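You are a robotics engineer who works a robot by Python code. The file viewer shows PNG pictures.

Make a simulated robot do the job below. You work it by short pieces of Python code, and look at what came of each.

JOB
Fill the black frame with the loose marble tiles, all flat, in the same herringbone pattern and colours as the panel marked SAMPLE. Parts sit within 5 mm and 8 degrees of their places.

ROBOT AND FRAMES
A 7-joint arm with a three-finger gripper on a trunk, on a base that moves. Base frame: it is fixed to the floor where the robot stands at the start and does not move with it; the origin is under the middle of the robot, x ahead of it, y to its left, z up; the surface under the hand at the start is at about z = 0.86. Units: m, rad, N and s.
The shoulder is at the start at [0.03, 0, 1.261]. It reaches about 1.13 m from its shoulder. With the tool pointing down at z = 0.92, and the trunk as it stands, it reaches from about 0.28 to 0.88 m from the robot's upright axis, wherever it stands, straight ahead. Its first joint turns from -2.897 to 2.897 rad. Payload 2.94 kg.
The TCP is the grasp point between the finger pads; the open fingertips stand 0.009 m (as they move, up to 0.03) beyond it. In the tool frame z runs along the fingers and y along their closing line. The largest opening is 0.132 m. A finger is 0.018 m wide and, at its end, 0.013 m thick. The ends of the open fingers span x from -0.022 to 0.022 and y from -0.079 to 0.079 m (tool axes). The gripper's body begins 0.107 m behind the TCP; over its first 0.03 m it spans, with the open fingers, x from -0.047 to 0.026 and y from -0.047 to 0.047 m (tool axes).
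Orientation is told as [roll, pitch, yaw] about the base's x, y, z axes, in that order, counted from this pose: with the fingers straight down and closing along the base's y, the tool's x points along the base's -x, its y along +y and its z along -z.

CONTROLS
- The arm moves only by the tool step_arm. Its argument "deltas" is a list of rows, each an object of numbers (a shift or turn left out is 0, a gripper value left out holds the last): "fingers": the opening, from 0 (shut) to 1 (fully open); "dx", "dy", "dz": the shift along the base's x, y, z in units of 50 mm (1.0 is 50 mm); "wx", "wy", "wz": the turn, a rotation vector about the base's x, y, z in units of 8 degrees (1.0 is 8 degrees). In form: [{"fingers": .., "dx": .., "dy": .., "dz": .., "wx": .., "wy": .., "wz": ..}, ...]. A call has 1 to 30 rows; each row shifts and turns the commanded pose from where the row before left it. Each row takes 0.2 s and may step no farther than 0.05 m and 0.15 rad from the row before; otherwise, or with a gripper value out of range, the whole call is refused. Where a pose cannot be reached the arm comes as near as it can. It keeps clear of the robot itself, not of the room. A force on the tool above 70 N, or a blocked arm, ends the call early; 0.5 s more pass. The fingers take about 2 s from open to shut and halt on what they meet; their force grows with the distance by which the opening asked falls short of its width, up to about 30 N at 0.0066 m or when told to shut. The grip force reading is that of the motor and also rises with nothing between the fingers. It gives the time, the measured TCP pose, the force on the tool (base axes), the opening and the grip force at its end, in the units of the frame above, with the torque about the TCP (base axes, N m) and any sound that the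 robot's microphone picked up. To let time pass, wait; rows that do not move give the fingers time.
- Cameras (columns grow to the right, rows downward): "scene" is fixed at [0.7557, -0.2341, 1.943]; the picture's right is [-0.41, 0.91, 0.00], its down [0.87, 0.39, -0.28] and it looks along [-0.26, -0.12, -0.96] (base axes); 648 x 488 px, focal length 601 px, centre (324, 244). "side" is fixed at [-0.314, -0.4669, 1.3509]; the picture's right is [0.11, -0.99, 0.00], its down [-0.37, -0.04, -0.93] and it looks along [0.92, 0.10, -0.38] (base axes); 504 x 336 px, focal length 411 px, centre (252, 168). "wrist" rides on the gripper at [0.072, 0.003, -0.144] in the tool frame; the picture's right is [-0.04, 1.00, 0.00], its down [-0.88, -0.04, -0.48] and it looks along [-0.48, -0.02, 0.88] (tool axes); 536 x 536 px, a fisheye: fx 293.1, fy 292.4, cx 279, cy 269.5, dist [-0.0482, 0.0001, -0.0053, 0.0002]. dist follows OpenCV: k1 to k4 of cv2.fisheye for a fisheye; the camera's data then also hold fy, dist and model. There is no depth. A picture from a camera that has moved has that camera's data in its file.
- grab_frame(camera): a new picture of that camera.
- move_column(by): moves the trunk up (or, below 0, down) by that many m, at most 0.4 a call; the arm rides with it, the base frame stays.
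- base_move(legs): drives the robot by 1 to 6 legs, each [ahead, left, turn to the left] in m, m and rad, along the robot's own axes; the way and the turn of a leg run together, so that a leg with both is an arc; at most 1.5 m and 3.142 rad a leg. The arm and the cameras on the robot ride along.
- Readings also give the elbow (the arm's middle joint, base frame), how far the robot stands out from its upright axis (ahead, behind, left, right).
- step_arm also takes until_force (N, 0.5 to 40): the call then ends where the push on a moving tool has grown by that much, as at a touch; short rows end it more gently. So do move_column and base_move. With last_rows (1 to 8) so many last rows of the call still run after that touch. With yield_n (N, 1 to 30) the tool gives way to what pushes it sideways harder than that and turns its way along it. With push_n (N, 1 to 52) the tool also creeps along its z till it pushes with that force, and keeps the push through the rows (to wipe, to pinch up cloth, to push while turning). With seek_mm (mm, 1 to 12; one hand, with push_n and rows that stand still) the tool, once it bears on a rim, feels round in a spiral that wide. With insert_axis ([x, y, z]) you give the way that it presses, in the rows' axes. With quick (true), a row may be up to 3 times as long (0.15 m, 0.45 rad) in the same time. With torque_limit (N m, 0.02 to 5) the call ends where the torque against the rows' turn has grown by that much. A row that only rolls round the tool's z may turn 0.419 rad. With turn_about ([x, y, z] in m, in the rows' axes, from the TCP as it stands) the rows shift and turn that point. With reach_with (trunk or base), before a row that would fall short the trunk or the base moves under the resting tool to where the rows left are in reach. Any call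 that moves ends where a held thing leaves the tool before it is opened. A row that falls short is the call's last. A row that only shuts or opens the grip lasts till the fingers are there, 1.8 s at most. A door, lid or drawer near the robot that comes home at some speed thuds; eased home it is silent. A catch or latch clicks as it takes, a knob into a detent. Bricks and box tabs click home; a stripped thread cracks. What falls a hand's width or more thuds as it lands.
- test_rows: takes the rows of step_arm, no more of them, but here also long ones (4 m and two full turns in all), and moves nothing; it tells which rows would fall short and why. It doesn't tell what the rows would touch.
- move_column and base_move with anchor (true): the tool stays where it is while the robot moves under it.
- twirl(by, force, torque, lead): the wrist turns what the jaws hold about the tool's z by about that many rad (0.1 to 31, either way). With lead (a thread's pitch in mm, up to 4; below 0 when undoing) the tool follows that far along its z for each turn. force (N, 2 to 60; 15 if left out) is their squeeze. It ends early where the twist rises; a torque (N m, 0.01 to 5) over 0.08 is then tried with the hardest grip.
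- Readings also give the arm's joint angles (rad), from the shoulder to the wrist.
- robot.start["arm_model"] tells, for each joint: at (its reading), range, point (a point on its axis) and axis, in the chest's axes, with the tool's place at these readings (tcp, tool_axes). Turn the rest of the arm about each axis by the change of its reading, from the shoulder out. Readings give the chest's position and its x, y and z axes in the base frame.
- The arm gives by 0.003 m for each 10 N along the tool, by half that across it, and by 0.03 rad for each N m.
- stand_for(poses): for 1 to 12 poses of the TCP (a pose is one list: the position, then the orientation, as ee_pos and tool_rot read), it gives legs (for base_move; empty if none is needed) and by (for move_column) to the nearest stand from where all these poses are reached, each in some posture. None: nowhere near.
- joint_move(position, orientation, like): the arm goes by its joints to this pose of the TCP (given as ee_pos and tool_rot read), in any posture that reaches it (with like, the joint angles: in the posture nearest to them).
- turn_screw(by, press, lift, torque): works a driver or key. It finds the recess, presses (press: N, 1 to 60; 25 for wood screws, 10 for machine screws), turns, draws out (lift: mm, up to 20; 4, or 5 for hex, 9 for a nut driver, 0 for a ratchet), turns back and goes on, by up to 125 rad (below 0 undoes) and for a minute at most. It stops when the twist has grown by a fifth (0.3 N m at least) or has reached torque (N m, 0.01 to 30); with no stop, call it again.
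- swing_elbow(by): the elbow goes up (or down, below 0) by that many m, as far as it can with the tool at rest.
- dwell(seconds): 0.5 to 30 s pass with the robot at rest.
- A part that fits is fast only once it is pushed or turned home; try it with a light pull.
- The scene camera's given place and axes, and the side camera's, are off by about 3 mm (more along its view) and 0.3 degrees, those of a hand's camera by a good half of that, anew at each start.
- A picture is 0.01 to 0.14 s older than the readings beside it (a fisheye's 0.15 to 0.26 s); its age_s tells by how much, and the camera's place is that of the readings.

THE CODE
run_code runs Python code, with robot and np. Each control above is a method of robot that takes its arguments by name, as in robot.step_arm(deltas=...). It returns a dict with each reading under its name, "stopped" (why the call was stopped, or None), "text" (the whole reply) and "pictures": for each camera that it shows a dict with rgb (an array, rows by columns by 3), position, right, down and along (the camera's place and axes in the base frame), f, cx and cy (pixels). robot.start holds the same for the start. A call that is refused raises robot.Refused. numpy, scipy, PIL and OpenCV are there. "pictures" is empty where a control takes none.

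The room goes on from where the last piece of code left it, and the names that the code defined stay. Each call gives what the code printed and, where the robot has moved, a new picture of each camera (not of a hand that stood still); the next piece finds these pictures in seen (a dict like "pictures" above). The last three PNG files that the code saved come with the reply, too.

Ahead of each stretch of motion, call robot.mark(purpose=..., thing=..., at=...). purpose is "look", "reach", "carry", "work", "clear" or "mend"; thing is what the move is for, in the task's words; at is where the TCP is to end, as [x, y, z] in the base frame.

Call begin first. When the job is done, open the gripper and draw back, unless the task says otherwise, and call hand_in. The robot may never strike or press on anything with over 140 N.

Request:
begin()

```text
The code runs in /workdir/runs/start0.
clock: 0.0
ee_pos: [0.2541, -0.4292, 1.1059]
tool_rot: [0.002, 0.002, -0.001]
force: [-0.4, -0.4, 0.2]
wrist_torque: [0.01, -0.03, 0.04]
finger_gap: 0.1323
gripper_force: 0.1
joint angles: [1.093, 0.031, 0.56, 1.791, 0.0, 0.757, -1.094]
elbow: [0.108, -0.1499, 1.6464]
trunk travel left (down, up): [-0.325, 0.215]
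robot x, y, heading: [-0.0018, -0.0004, 0.003]
stands out: [0.315, 0.27, 0.27, 0.518]
chest position: [0.0031, -0.0022, 1.2601]
chest axes: [[1.0, 0.0, -0.002], [0.0, 1.0, 0.002], [0.002, -0.002, 1.0]]
at 0 s; pictures: scene, wrist, side
```

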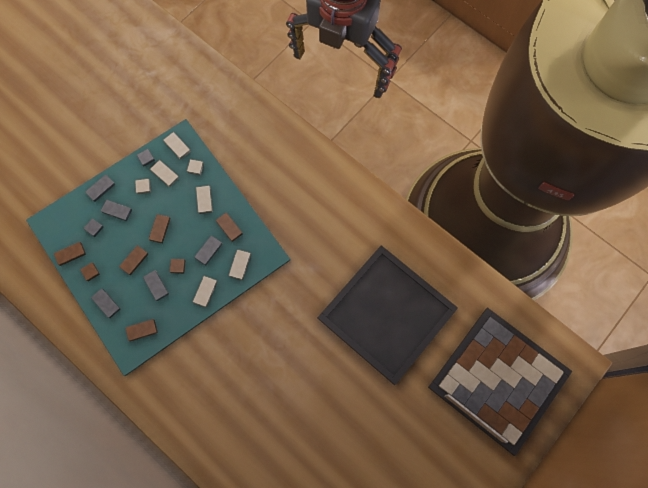

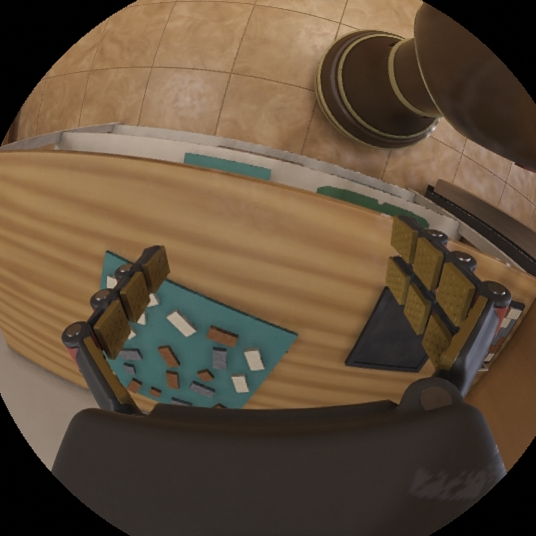

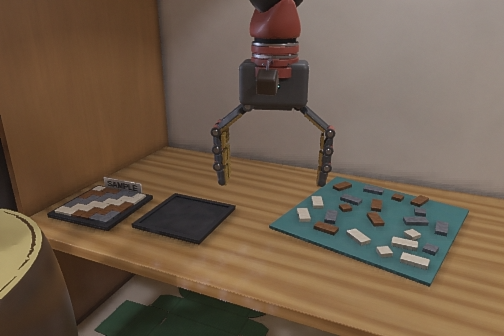

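```python
import cv2, json
from PIL import Image
print(robot.start.keys())
for k,v in robot.start['pictures'].items():
    print(k,{a:(b if a!='rgb' else b.shape) for a,b in v.items()})
print(robot.start['arm_model'])
S0=robot.start['pictures']
im=S0['scene']['rgb']
def up(im,box,s,name):
    x0,y0,x1,y1=box
    c=cv2.resize(np.ascontiguousarray(im[y0:y1,x0:x1]),None,fx=s,fy=s,interpolation=cv2.INTER_CUBIC)
    Image.fromarray(c).save(name)
up(im,(300,230,600,470),4,'a.png')
up(im,(15,105,305,390),4,'b.png')
up(S0['side']['rgb'],(30,160,490,300),3,'c.png')
```

```text
dict_keys(['stopped', 'text', 'clock', 'ee_pos', 'tool_rot', 'force', 'wrist_torque', 'finger_gap', 'gripper_force', 'joint angles', 'elbow', 'trunk travel left (down, up)', 'robot x, y, heading', 'stands out', 'chest position', 'chest axes', 'pictures', 'arm_model'])
scene {'position': array([ 0.7557, -0.2341,  1.943 ]), 'right': array([-0.4103,  0.912 ,  0.    ]), 'down': array([ 0.8746,  0.3934, -0.2834]), 'along': array([-0.2585, -0.1163, -0.959 ]), 'f': 601.1, 'cx': 324.0, 'cy': 244.0, 'age_s': 0.031, 'rgb': (488, 648, 3)}
wrist {'position': array([ 0.1811, -0.4265,  1.2504]), 'right': array([4.310e-02, 9.991e-01, 7.000e-04]), 'down': array([ 0.8797, -0.0383,  0.474 ]), 'along': array([ 0.4736, -0.0197, -0.8806]), 'f': 293.1, 'cx': 279.0, 'cy': 269.5, 'fy': 292.4, 'dist': array([-0.0482,  0.0001, -0.0053,  0.0002]), 'model': 'fisheye', 'age_s': 0.182, 'rgb': (536, 536, 3)}
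side {'position': array([-0.314 , -0.4669,  1.3509]), 'right': array([ 0.1132, -0.9936,  0.    ]), 'down': array([-0.3733, -0.0426, -0.9267]), 'along': array([ 0.9208,  0.105 , -0.3757]), 'f': 411.0, 'cx': 252.0, 'cy': 168.0, 'age_s': 0.018, 'rgb': (336, 504, 3)}
{'at': [1.0931, 0.03194, 0.56095, 1.78984, 0.00052, 0.75747, -1.09345], 'range': [[-2.86234, 2.86234], [-1.46608, 2.05949], [-0.45379, 1.65806], [0.03491, 2.56563], [-2.86234, 2.86234], [-2.00713, 2.00713], [-3.00197, 3.00197]], 'point': [[0.0278, 0.0022, -0.1769], [0.0274, 0.0026, 0.0011], [0.0302, -0.0033, 0.2246], [0.1032, -0.1446, 0.3873], [0.159, -0.2522, 0.3203], [0.2482, -0.4242, 0.1172], [0.2484, -0.4244, 0.0472]], 'axis': [[0.002, -0.002, -1.0], [0.8881, 0.4597, 0.0009], [0.8881, 0.4597, 0.0009], [0.8881, 0.4597, 0.0009], [0.3178, -0.6125, -0.7238], [0.8882, 0.4594, 0.0012], [0.003, -0.0031, -1.0]], 'slides': [False, False, False, False, False, False, False], 'tcp': [0.249, -0.425, -0.1508], 'tool_axes': [[-1.0, 0.0, -0.003], [0.0, 1.0, -0.0031], [0.003, -0.0031, -1.0]]}
at 0 s; pictures: a.png, b.png, c.png
```

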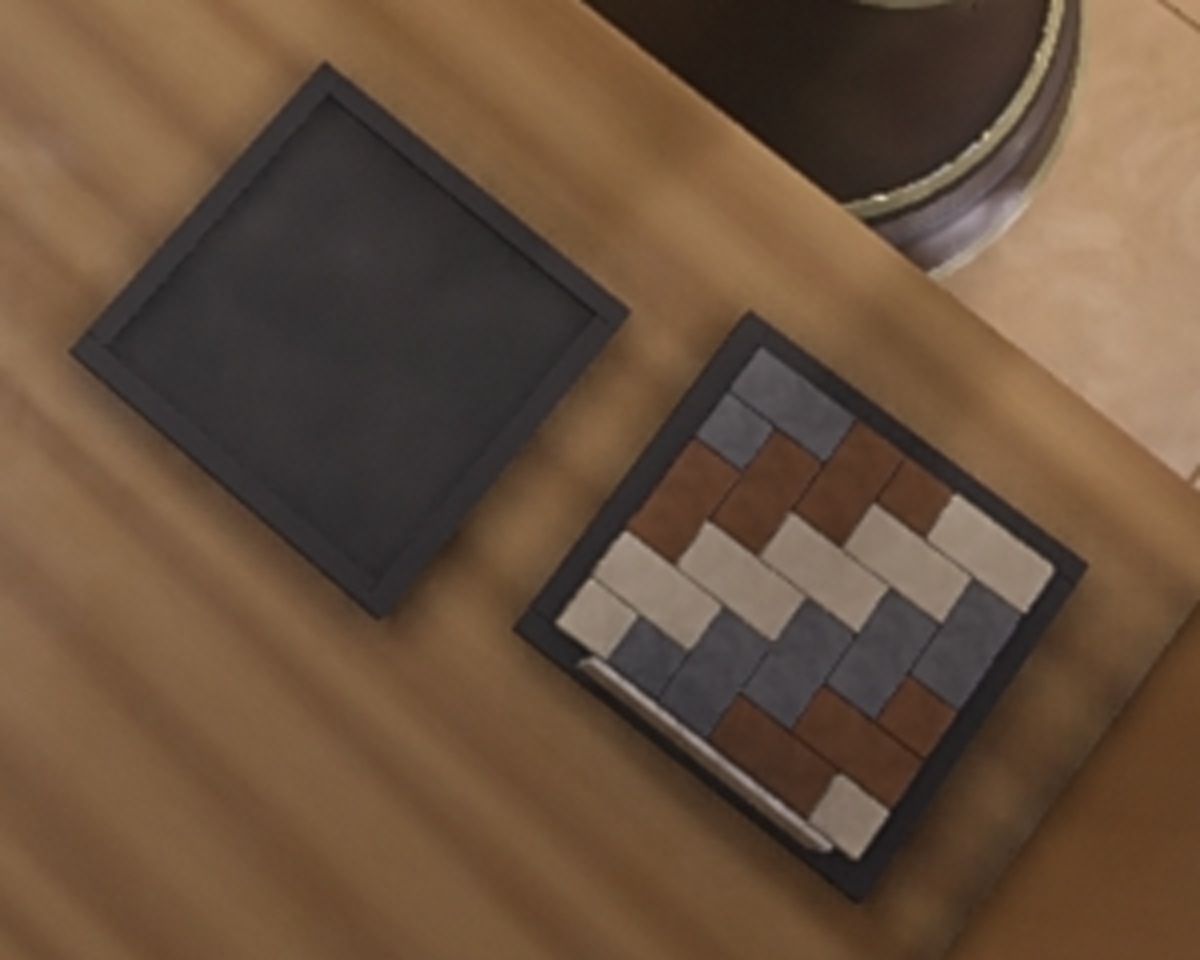

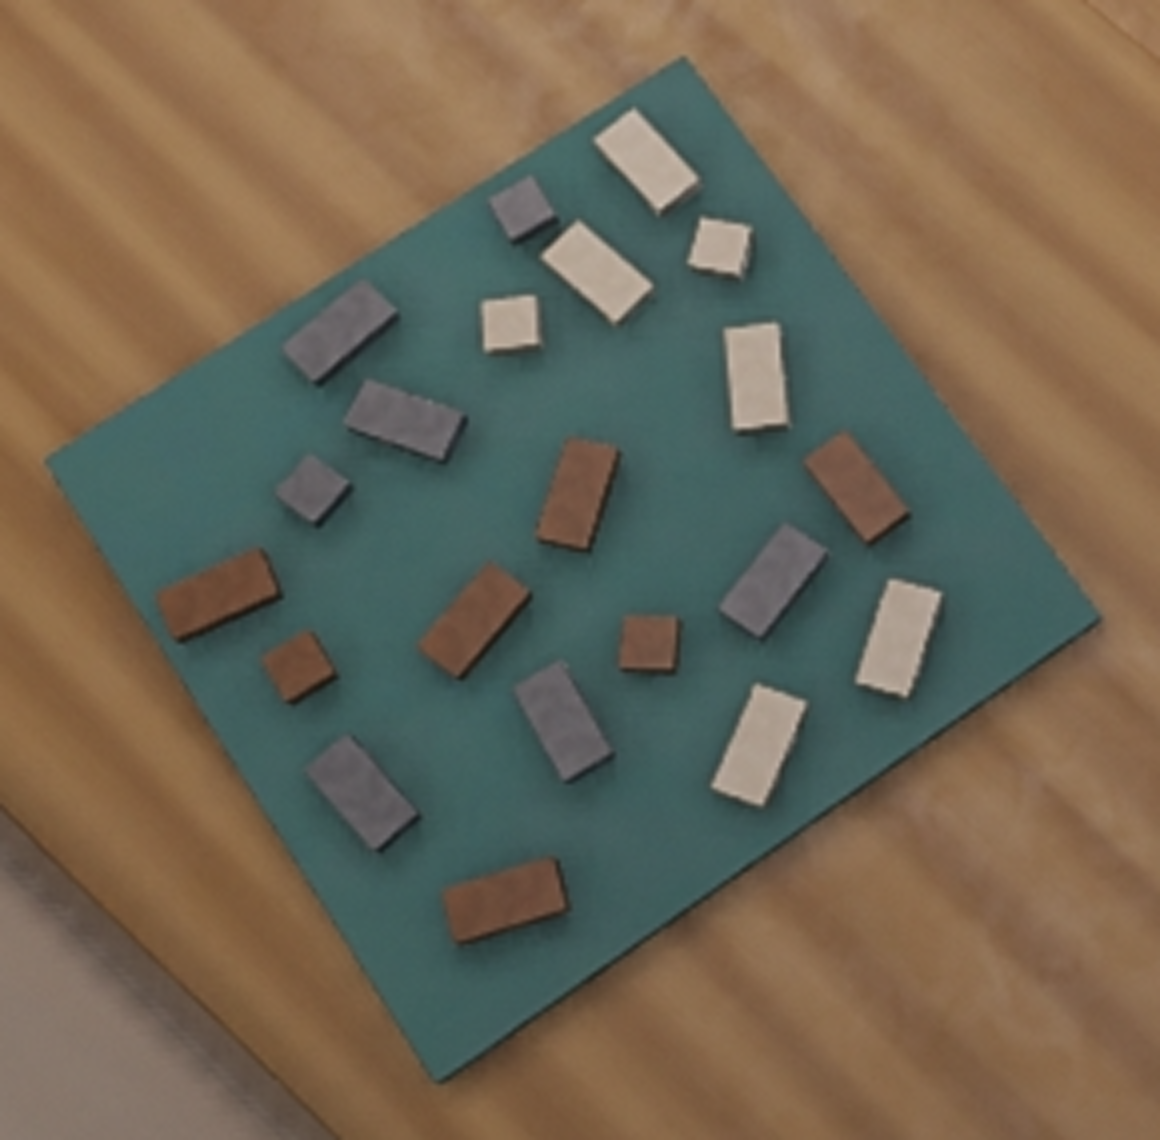

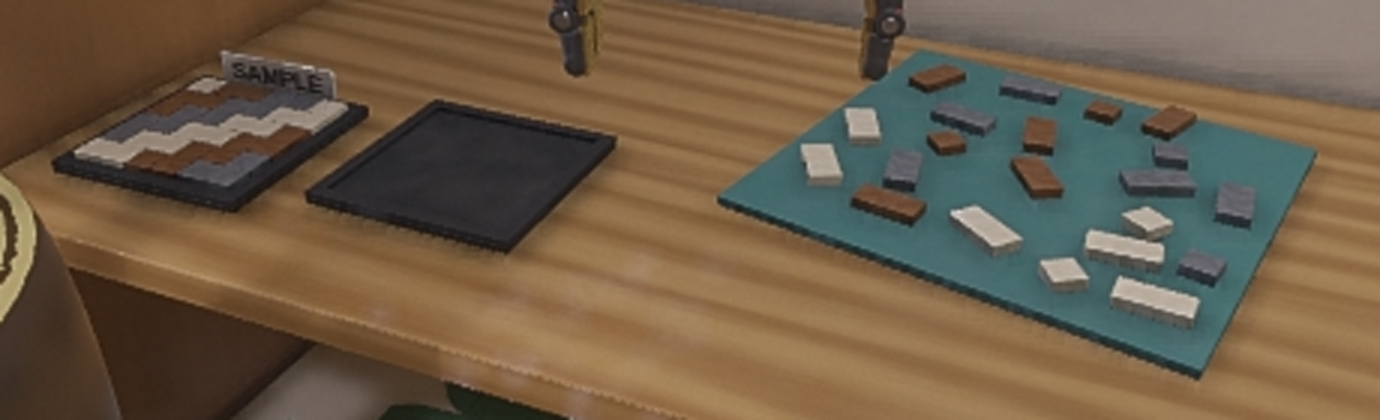

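```python
def grab(cam,n=6):
    ps=[robot.grab_frame(camera=cam)['pictures'][cam] for i in range(n)]
    p=dict(ps[-1]); p['rgb']=np.mean([q['rgb'].astype(np.float32) for q in ps],axis=0)
    return p
def proj(p,X):
    X=np.asarray(X,float); d=X-p['position']
    x=d@p['right']; y=d@p['down']; z=d@p['along']
    if p.get('model')=='fisheye':
        r=np.hypot(x,y)+1e-12; th=np.arctan2(r,z); k=p['dist']
        td=th*(1+k[0]*th**2+k[1]*th**4+k[2]*th**6+k[3]*th**8)
        return np.stack([p['f']*td*x/r+p['cx'],p['fy']*td*y/r+p['cy']],-1)
    return np.stack([p['f']*x/z+p['cx'],p['f']*y/z+p['cy']],-1)
def ray(p,uv):
    uv=np.asarray(uv,float)
    if p.get('model')=='fisheye':
        a=(uv[...,0]-p['cx'])/p['f']; b=(uv[...,1]-p['cy'])/p['fy']; td=np.hypot(a,b)+1e-12; th=td.copy(); k=p['dist']
        for i in range(20): th=td/(1+k[0]*th**2+k[1]*th**4+k[2]*th**6+k[3]*th**8)
        x=np.sin(th)*a/td; y=np.sin(th)*b/td; z=np.cos(th)
    else:
        x=(uv[...,0]-p['cx'])/p['f']; y=(uv[...,1]-p['cy'])/p['f']; z=np.ones_like(x)
    d=x[...,None]*p['right']+y[...,None]*p['down']+z[...,None]*p['along']
    return d/np.linalg.norm(d,axis=-1,keepdims=True)
def onz(p,uv,z):
    d=ray(p,uv); t=(z-p['position'][2])/d[...,2]
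    return p['position']+t[...,None]*d
def tri(pairs):
    A=np.zeros((3,3));b=np.zeros(3)
    for p,uv in pairs:
        d=ray(p,np.array(uv,float)); M=np.eye(3)-np.outer(d,d); A+=M;b+=M@p['position']
    X=np.linalg.solve(A,b)
    return X,[np.round(proj(p,X)-uv,2) for p,uv in pairs]
def ortho(p,c,half,z,res=0.0004,ang=0):
    # picture: up = +x (turned by ang), left = +y
    n=int(round(2*half/res)); g=(np.arange(n)-(n-1)/2)*res
    U,V=np.meshgrid(g,g); a=-V; b=-U
    X=np.stack([c[0]+a*np.cos(ang)-b*np.sin(ang),c[1]+a*np.sin(ang)+b*np.cos(ang),np.full_like(a,z)],-1)
    uv=proj(p,X).astype(np.float32)
    return cv2.remap(p['rgb'].astype(np.float32),uv[...,0],uv[...,1],cv2.INTER_CUBIC),X
def save(im,name,gain=1,gam=1): Image.fromarray((255*np.clip(im*gain/255,0,1)**gam).astype(np.uint8)).save(name)
sc0=grab('scene',12); sd0=grab('side',12); wr0=grab('wrist',6)
def A(u,v): return (300+(u+.5)/4-.5,230+(v+.5)/4-.5)
def B(u,v): return (15+(u+.5)/4-.5,105+(v+.5)/4-.5)
def C(u,v): return (30+(u+.5)/3-.5,160+(v+.5)/3-.5)
for n,a,c in [('f1',A(326,62),C(510,243)),('f2',A(630,312),C(306,192)),('f3',A(380,615),C(436,100)),('f4',A(70,351),C(617,137)),('m1',B(685,57),C(1199,372)),('m2',B(1100,618),C(720,198)),('m3',B(440,1080),C(920,52)),('m4',B(46,460),C(1316,152)),('s1',A(752,311),C(235,201)),('s2',A(1087,567),C(54,162))]:
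    print(n,tri([(sc0,a),(sd0,c)]))
o,_=ortho(sc0,(0.55,0.0),0.25,0.87,0.0005); save(o,'a.png',1.3,.8)
o,_=ortho(sc0,(0.6,-0.55),0.25,0.87,0.0005); save(o,'b.png',1.2,.9)
```

```text
f1 (array([ 0.42682278, -0.26780302,  0.87510618]), [array([-0.85, -0.18]), array([-0.78, -0.01])])
f2 (array([ 0.47881847, -0.09706233,  0.87620178]), [array([-0.18, -0.05]), array([-0.17, -0.04])])
f3 (array([ 0.64782035, -0.14952363,  0.87695912]), [array([-0.49, -0.11]), array([-0.35, -0.04])])
f4 (array([ 0.5978904 , -0.31968823,  0.87544854]), [array([-0.57, -0.17]), array([-0.45,  0.01])])
m1 (array([ 0.34200668, -0.7214208 ,  0.86787318]), [array([-0.09, -0.08]), array([-0.13,  0.02])])
m2 (array([ 0.51887932, -0.41184213,  0.86829016]), [array([-0.71, -0.25]), array([-0.62,  0.05])])
m3 (array([ 0.82707066, -0.58704796,  0.86754014]), [array([-0.91, -0.39]), array([-0.58,  0.13])])
m4 (array([ 0.65253719, -0.89914741,  0.8668254 ]), [array([-0.65, -0.42]), array([-0.56,  0.19])])
s1 (array([ 0.45695362, -0.04883384,  0.87791287]), [array([-0.93, -0.06]), array([-0.77, -0.11])])
s2 (array([0.50267488, 0.12362239, 0.8760531 ]), [array([-0.47, -0.03]), array([-0.38, -0.1 ])])
at 0 s; pictures: a.png, b.png
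```

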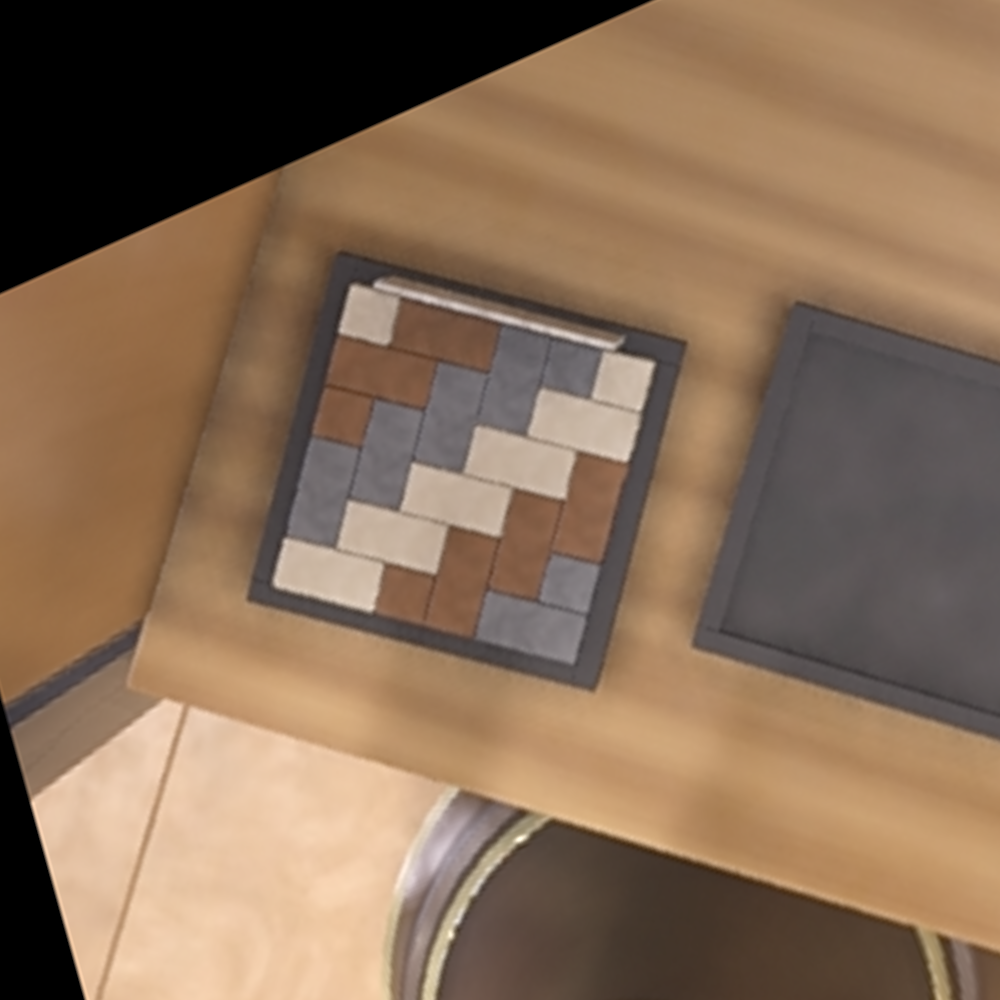

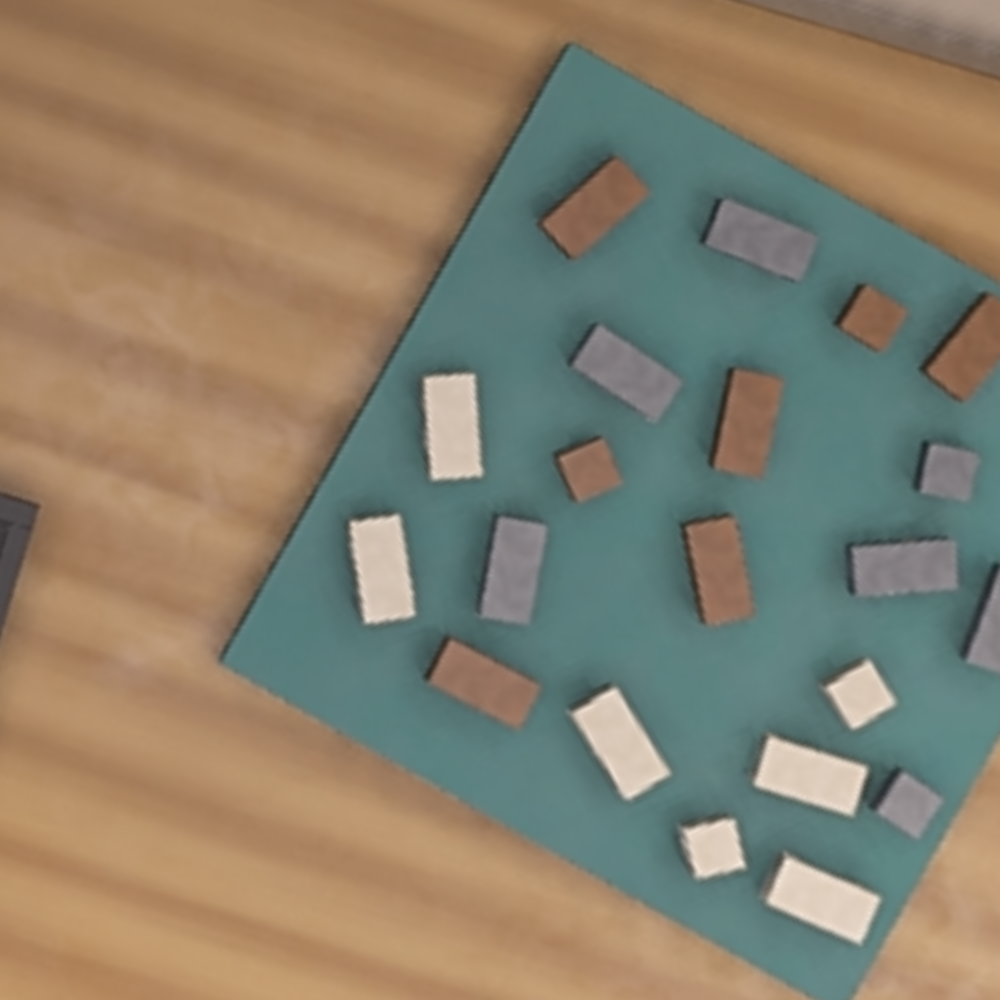

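```python
o,_=ortho(sc0,(0.5378,-0.2085),0.11,0.876,0.0002,ang=np.radians(-16.9)); save(o,'a.png',2.6,1)
o,_=ortho(sc0,(0.566,0.014),0.11,0.880,0.0002,ang=np.radians(-14.6)); save(o,'b.png',1.3,.8)
c=cv2.resize(sd0['rgb'][170:255,40:245],None,fx=7,fy=7,interpolation=cv2.INTER_CUBIC)
c2=cv2.resize(sd0['rgb'][175:290,268:473],None,fx=7,fy=7,interpolation=cv2.INTER_CUBIC)
save(np.vstack([c,c2]),'c.png',1.4,.8)
```

```text
at 0 s; pictures: a.png, b.png, c.png
```

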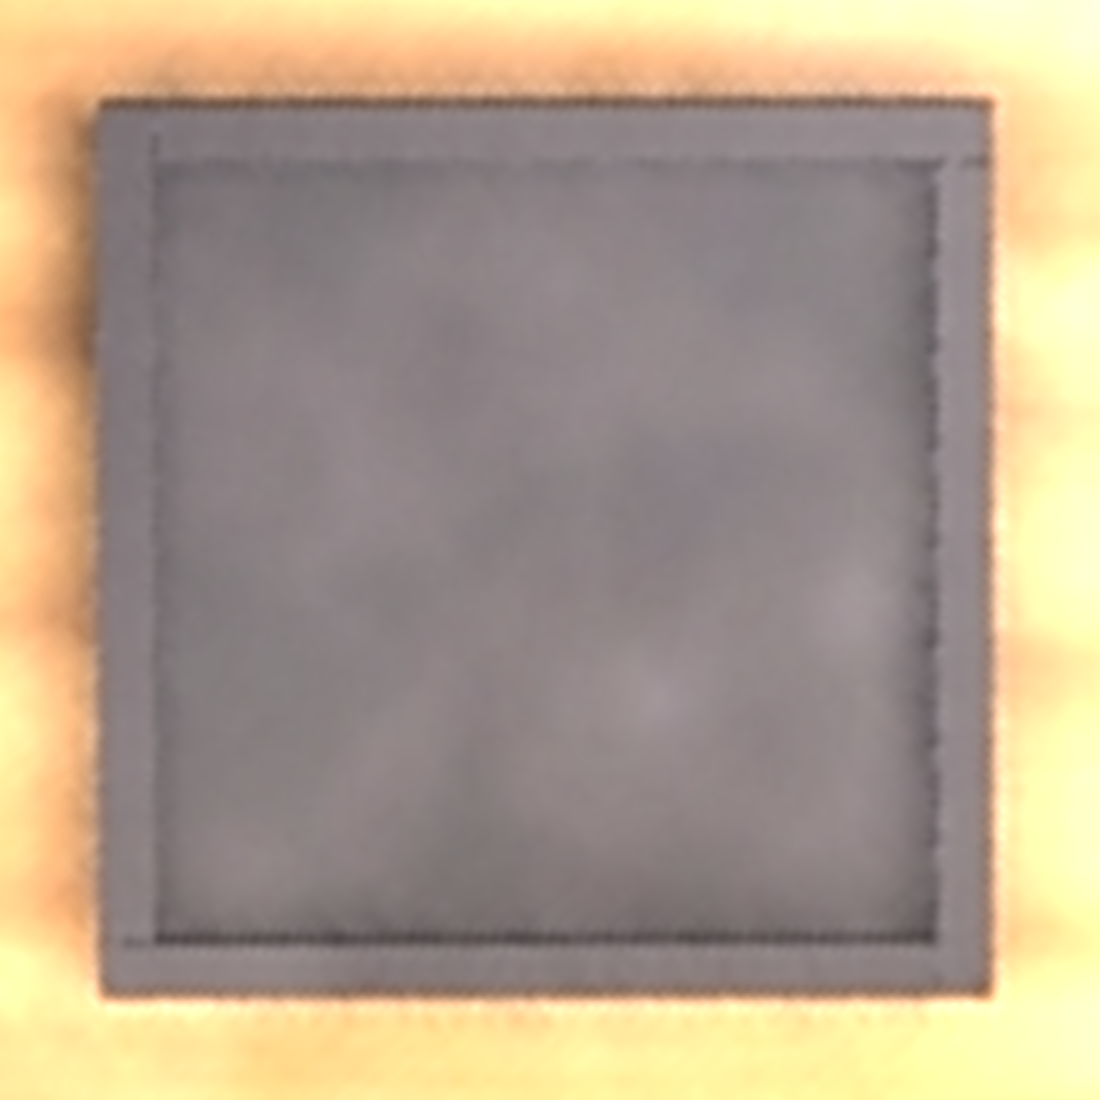

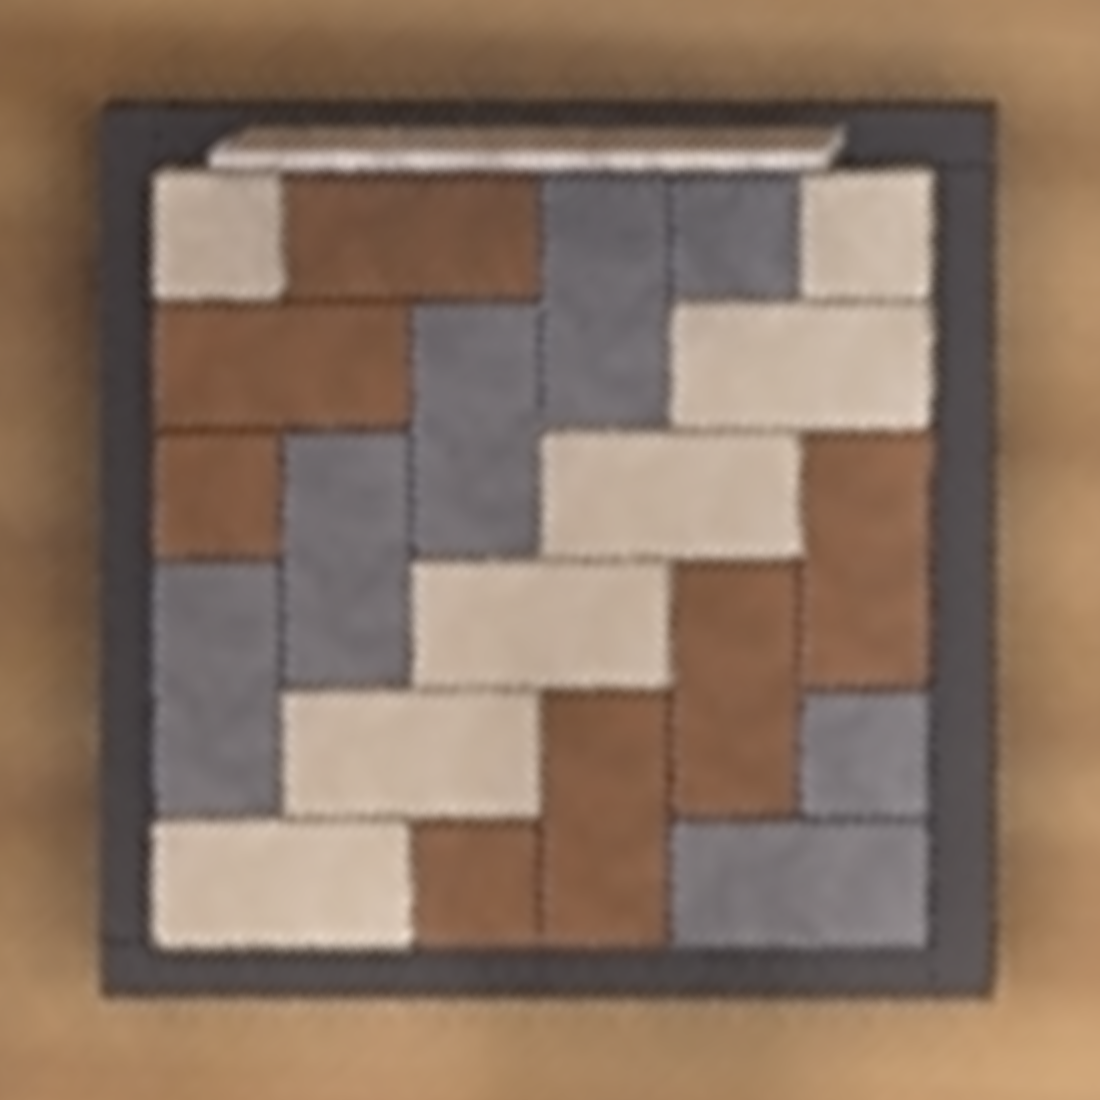

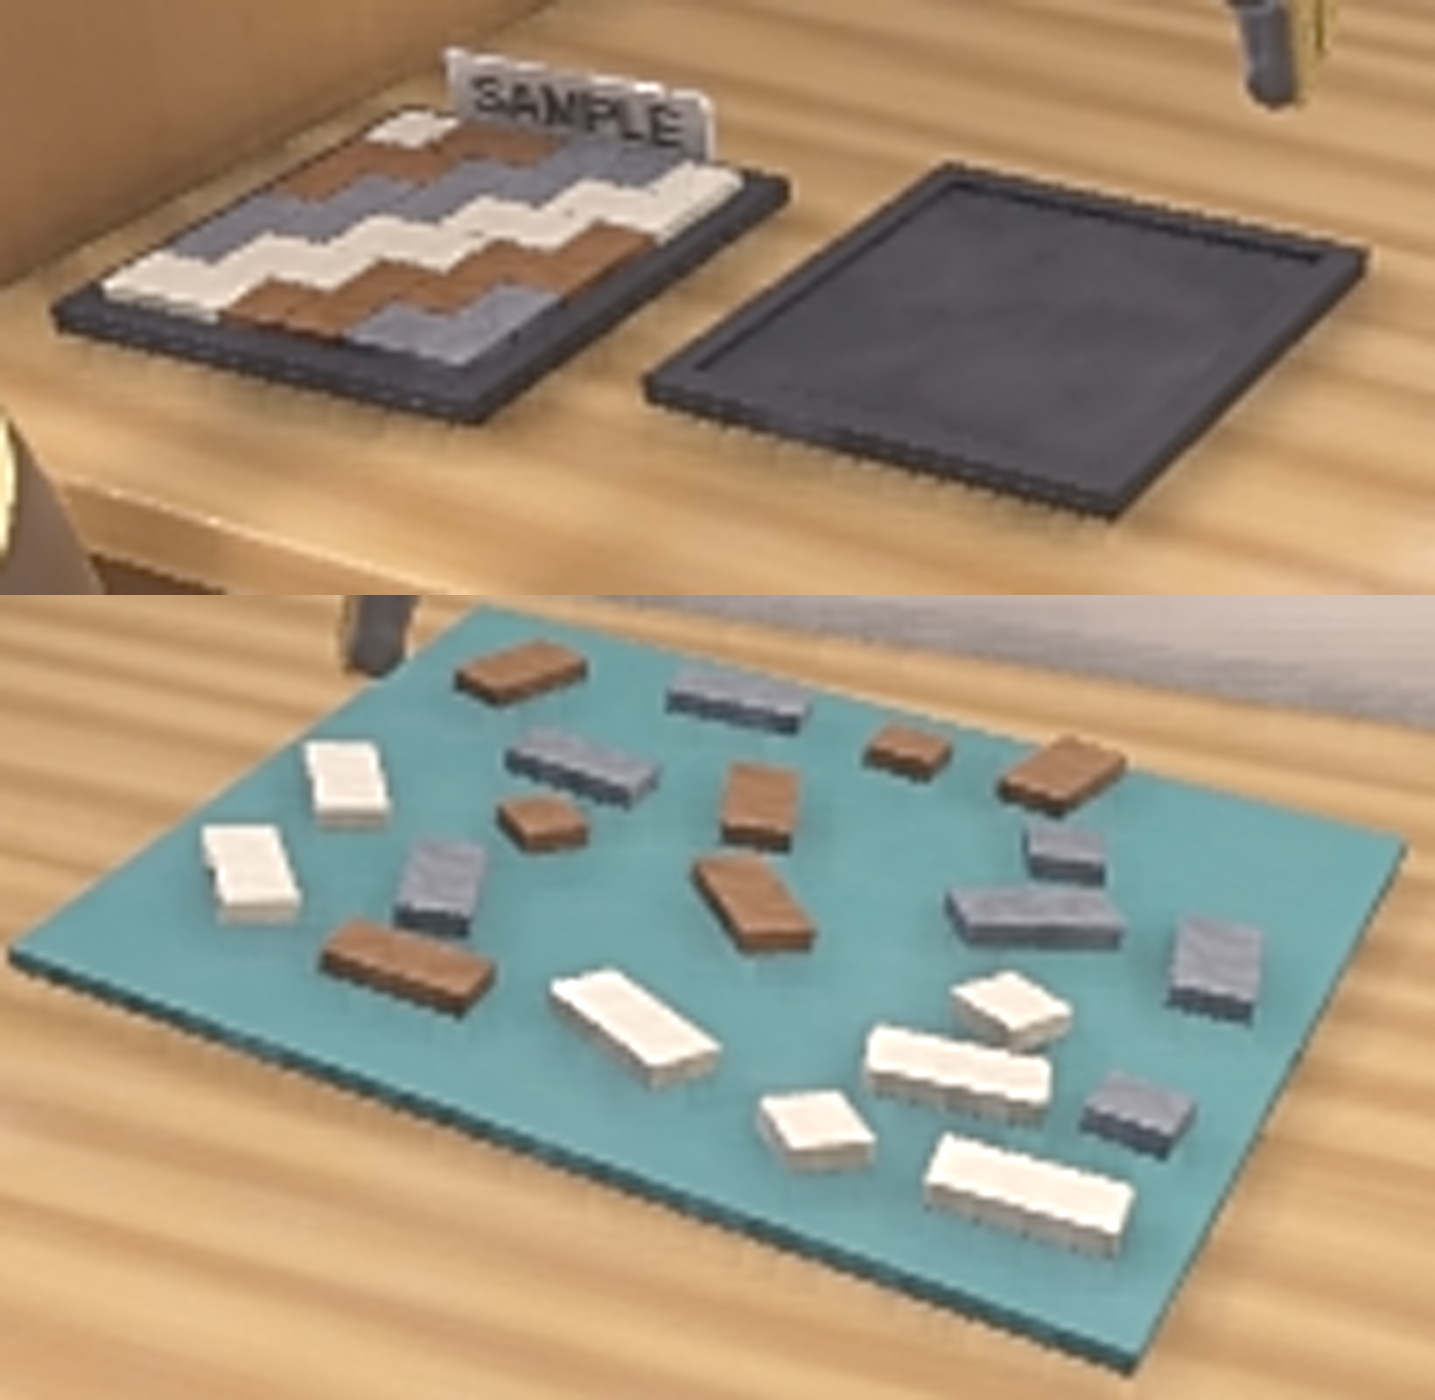

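```python
def crop(p,box,s):
    x0,y0,x1,y1=box
    return cv2.resize(np.ascontiguousarray(p['rgb'][y0:y1,x0:x1]).astype(np.float32),None,fx=s,fy=s,interpolation=cv2.INTER_CUBIC)
save(np.hstack([crop(wr0,(50,200,190,400),5),crop(wr0,(370,200,520,400),5)]),'a.png',1.3,.8)
save(crop(sd0,(200,90,345,195),9),'b.png',1.3,.8)
save(crop(sc0,(275,0,410,105),9),'c.png',1.3,.8)
```

```text
at 0 s; pictures: a.png, b.png, c.png
```

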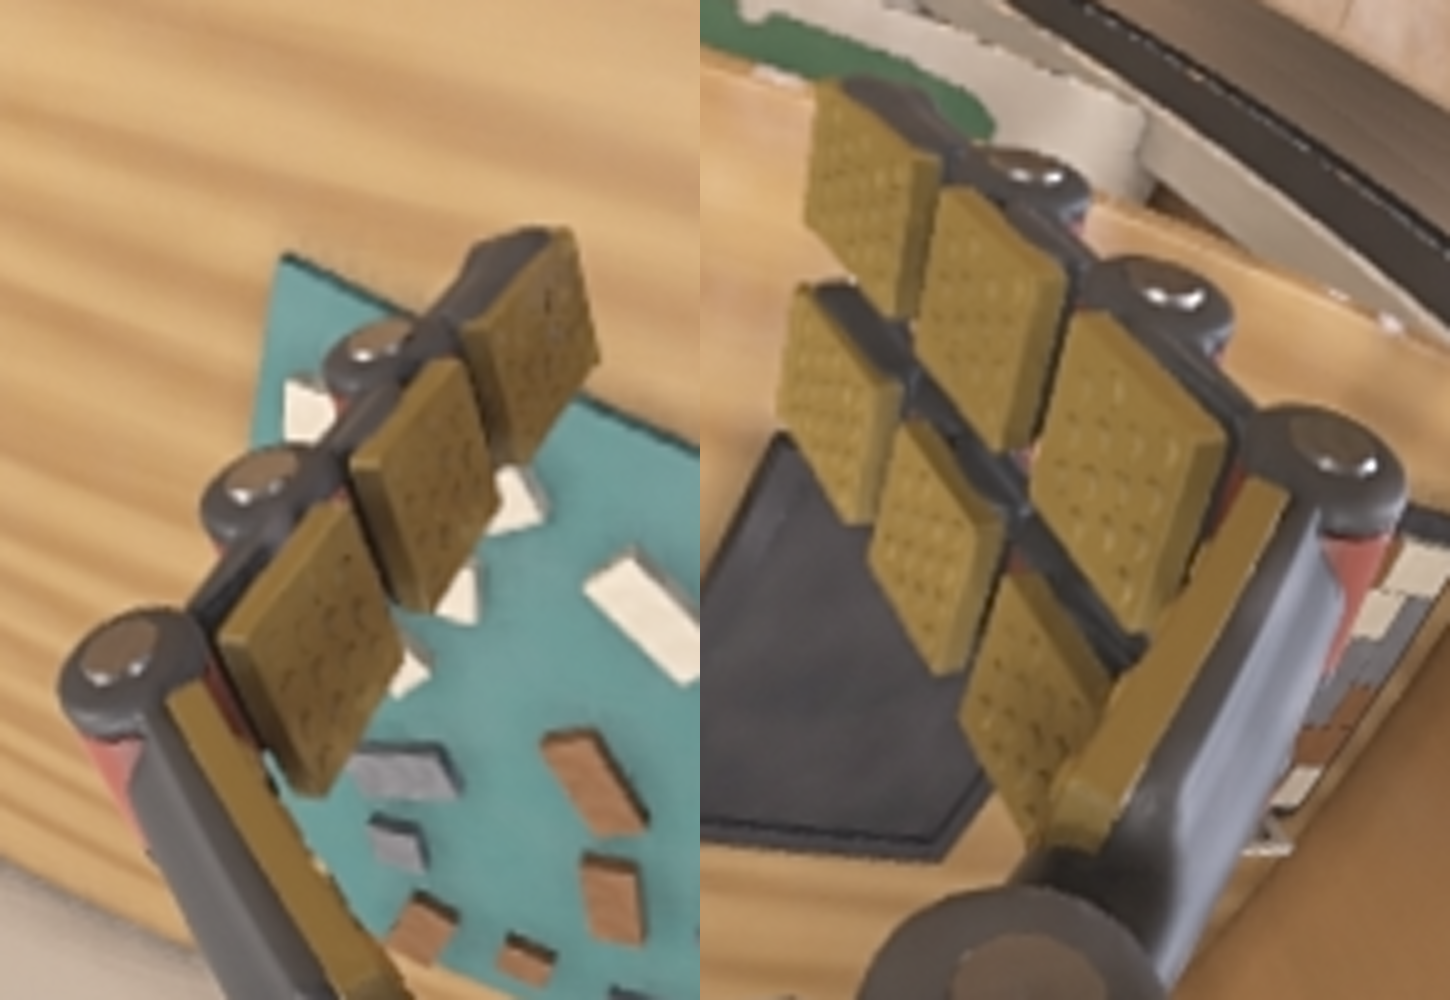

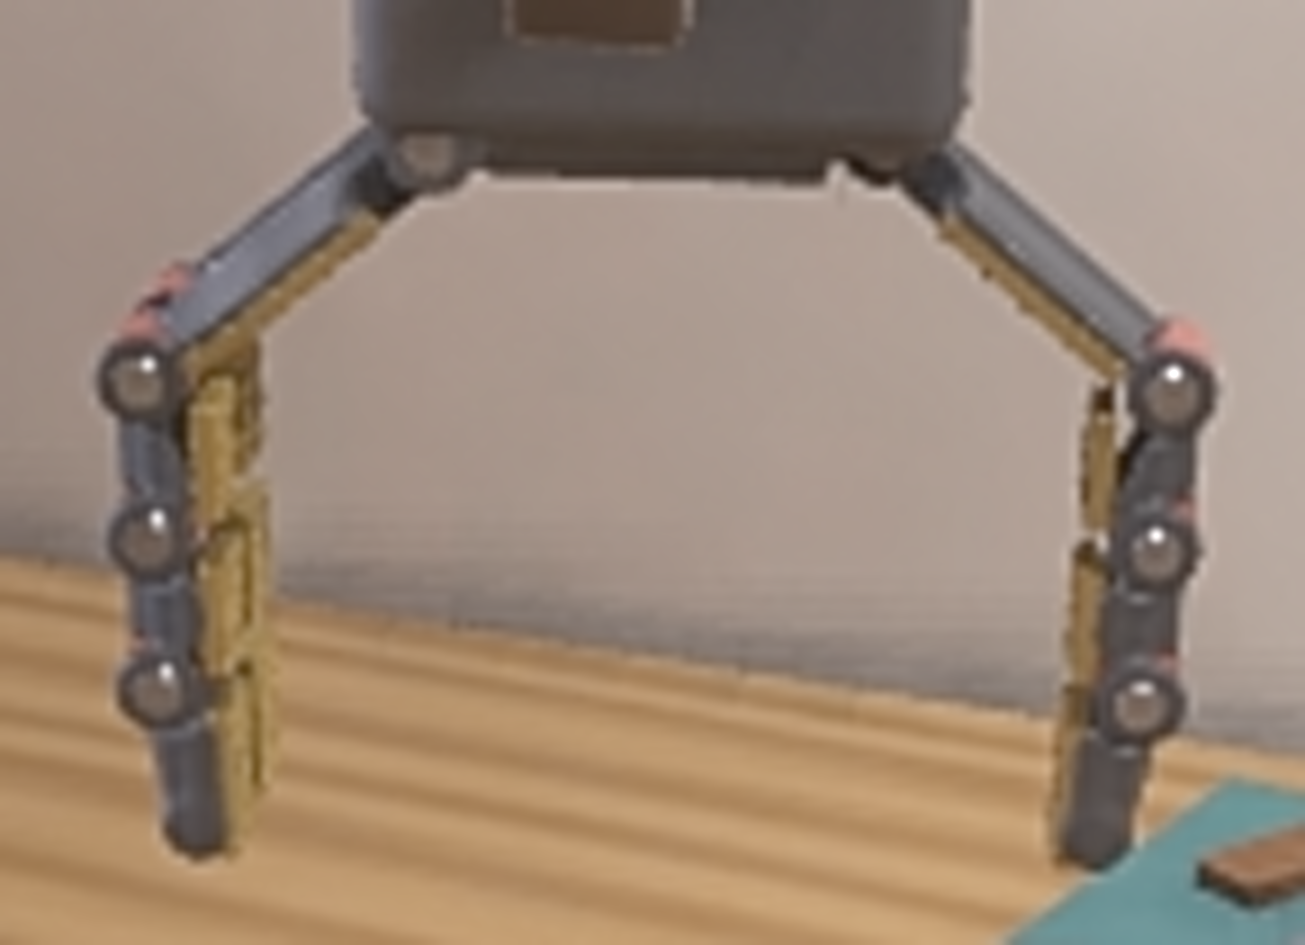

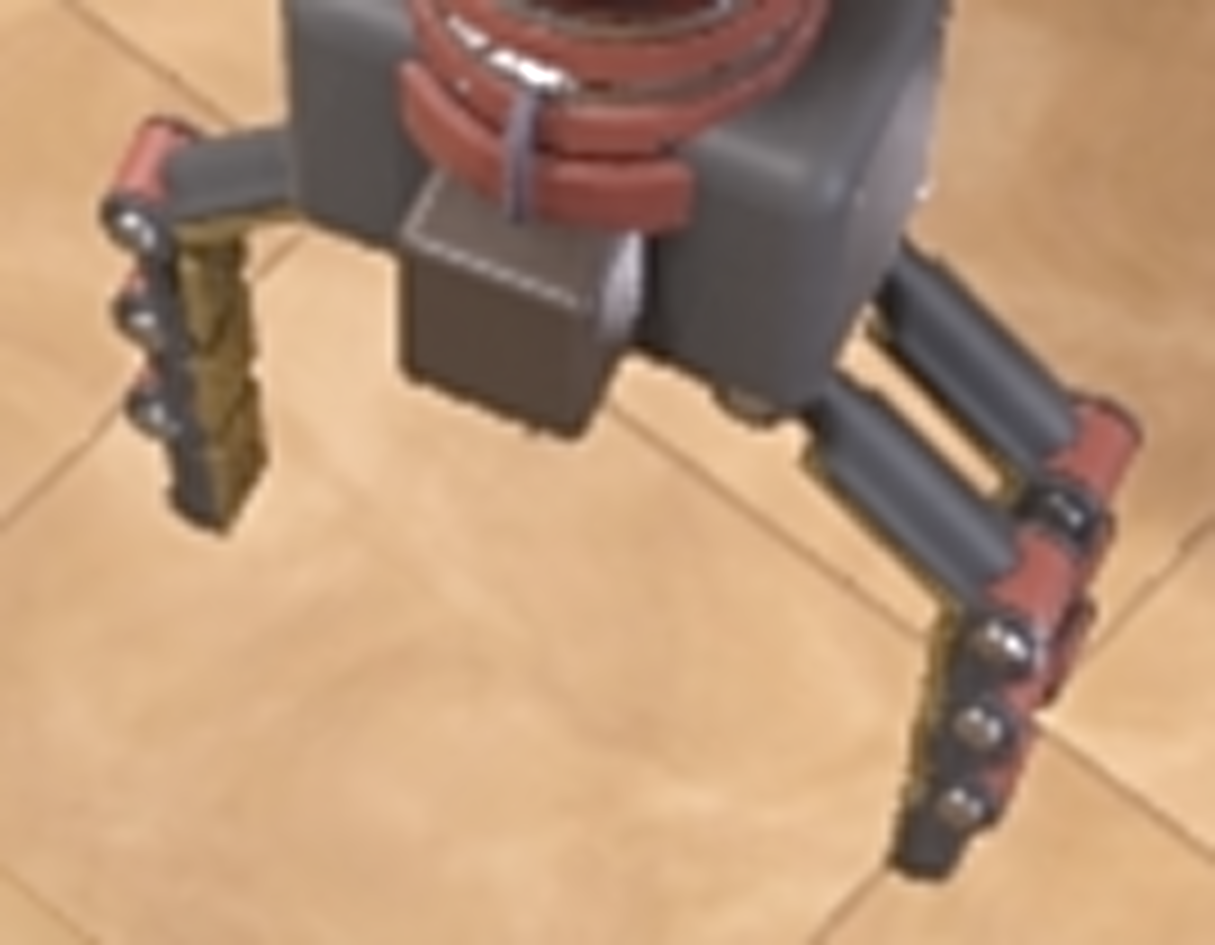

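```python
from scipy.optimize import least_squares
from scipy.ndimage import map_coordinates, gaussian_filter1d
from scipy.spatial.transform import Rotation as Rot
o,XX=ortho(sc0,(0.585,-0.655),0.27,0.875,0.0005)
r,g,b=o[...,0],o[...,1],o[...,2]
matm=((g-r)>15).astype(np.uint8)
cs,_=cv2.findContours(matm,cv2.RETR_EXTERNAL,cv2.CHAIN_APPROX_SIMPLE)
hull=np.zeros_like(matm); cv2.fillPoly(hull,[cv2.convexHull(max(cs,key=cv2.contourArea))],1); hull=cv2.erode(hull,np.ones((5,5)))
m=((hull>0)&(matm==0)).astype(np.uint8); m=cv2.morphologyEx(m,cv2.MORPH_OPEN,np.ones((7,7)))
n,lab,st,ce=cv2.connectedComponentsWithStats(m)
tiles=[]
for i in range(1,n):
    if st[i,4]<1000: continue
    P=XX[lab==i][:,:2].astype(np.float32)
    (cx,cy),(w,h),a=cv2.minAreaRect(P*1000)
    if w<h: w,h,a=h,w,a+90
    col=np.median(o[lab==i],axis=0)
    c='W' if col[1]>140 else ('B' if col[0]-col[2]>25 else 'G')
    tiles.append(dict(c=c,long=w>40,x=cx/1000,y=cy/1000,a=np.radians((a+90)%180-90)))
    print(len(tiles)-1,c,np.round([cx,cy,w,h,(a+90)%180-90],1),col.round())

def box_edges(x,y,a,L,W,zt,T):
    u=np.array([np.cos(a),np.sin(a),0]); v=np.array([-np.sin(a),np.cos(a),0]); c=np.array([x,y,zt]); dz=np.array([0,0,-T])
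    Cn=[c+u*L/2+v*W/2,c-u*L/2+v*W/2,c-u*L/2-v*W/2,c+u*L/2-v*W/2]; N=[v,-u,-v,u]
    return [(Cn[i],Cn[(i+1)%4],N[i]) for i in range(4)],dz
def edge_meas(p,P0,P1,n=9,rng=3.0,m=0.15,chan=None,sign=0):
    # subpixel edge points near the projected segment
    ts=np.linspace(m,1-m,n); X=P0+ts[:,None]*(P1-P0); uv=proj(p,X); uv2=proj(p,X+1e-3*(P1-P0))
    t=uv2-uv; t/=np.linalg.norm(t,axis=1,keepdims=True); nn=np.stack([-t[:,1],t[:,0]],1)
    s=np.arange(-rng-1,rng+1.01,0.25); out=[]
    im=p['rgb']
    for k in range(n):
        Q=uv[k]+s[None,:,None]*nn[k]+np.array([-1,-.5,0,.5,1])[:,None,None]*t[k]
        if Q.min()<1 or Q[...,0].max()>im.shape[1]-2 or Q[...,1].max()>im.shape[0]-2: continue
        pr=cv2.remap(im,Q[...,0].astype(np.float32),Q[...,1].astype(np.float32),cv2.INTER_CUBIC).mean(0)
        d=gaussian_filter1d(pr,2.0,axis=0,order=1)*4
        gm=np.linalg.norm(d,axis=1) if chan is None else (d@chan*sign if sign else np.abs(d@chan))
        j=4+np.argmax(gm[4:-4])
        if j<=4 or j>=len(s)-5: continue
        den=gm[j-1]-2*gm[j]+gm[j+1]
        off=s[j]+0.25*(0.5*(gm[j-1]-gm[j+1])/den if den<0 else 0)
        out.append((ts[k],uv[k]+off*nn[k],nn[k],gm[j]))
    return out
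vis=o.copy()
for i,t in enumerate(tiles):
    cv2.putText(vis,str(i),(int(540-(t['y']+0.655)/0.0005)-10,int(540-(t['x']-0.585)/0.0005)+8),cv2.FONT_HERSHEY_SIMPLEX,0.8,(255,255,0),2)
save(vis,'a.png',1.2)
```

```text
0 B [ 746.8 -594.7   56.2   32.5  -47.6] [103.  75.  58.]
1 G [ 730.3 -677.5   56.1   28.6   66.9] [93. 90. 93.]
2 B [ 691.5 -733.3   32.5   29.9   57.5] [103.  75.  57.]
3 B [ 677.1 -784.6   56.7   32.8  -39.2] [105.  74.  55.]
4 G [ 664.1 -610.7   55.6   28.7   55. ] [99. 95. 98.]
5 B [ 639.1 -671.    55.6   32.4  -12. ] [108.  79.  62.]
6 W [ 637.7 -524.    56.1   31.8    4.2] [172. 156. 142.]
7 B [ 616.2 -592.4   30.7   30.6  -68.2] [110.  83.  69.]
8 G [ 615.  -770.6   30.2   28.4   76. ] [98. 96. 98.]
9 W [ 566.7 -489.2   57.3   32.     8.4] [173. 157. 143.]
10 B [ 565.8 -656.9   56.8   31.9   11.1] [113.  84.  68.]
11 G [ 566.3 -554.    54.8   30.3  -10.2] [105. 101. 104.]
12 G [ 567.8 -748.6   57.    29.1  -85.3] [103.  99. 101.]
13 G [ 541.4 -799.    53.1   31.4  -20.6] [104. 101. 103.]
14 B [ 510.1 -539.7   58.7   30.4   61.5] [116.  87.  72.]
15 W [ 504.3 -726.8   32.2   31.4   32. ] [179. 163. 147.]
16 W [ 480.5 -607.6   58.4   30.9   31.7] [178. 162. 147.]
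17 G [ 458.7 -720.6   97.    31.3   73.6] [133. 130. 123.]
18 W [ 428.4 -653.9   32.6   32.6   14. ] [181. 166. 150.]
19 W [ 402.7 -707.6   59.5   31.    66. ] [185. 169. 154.]
at 0 s; pictures: a.png
```

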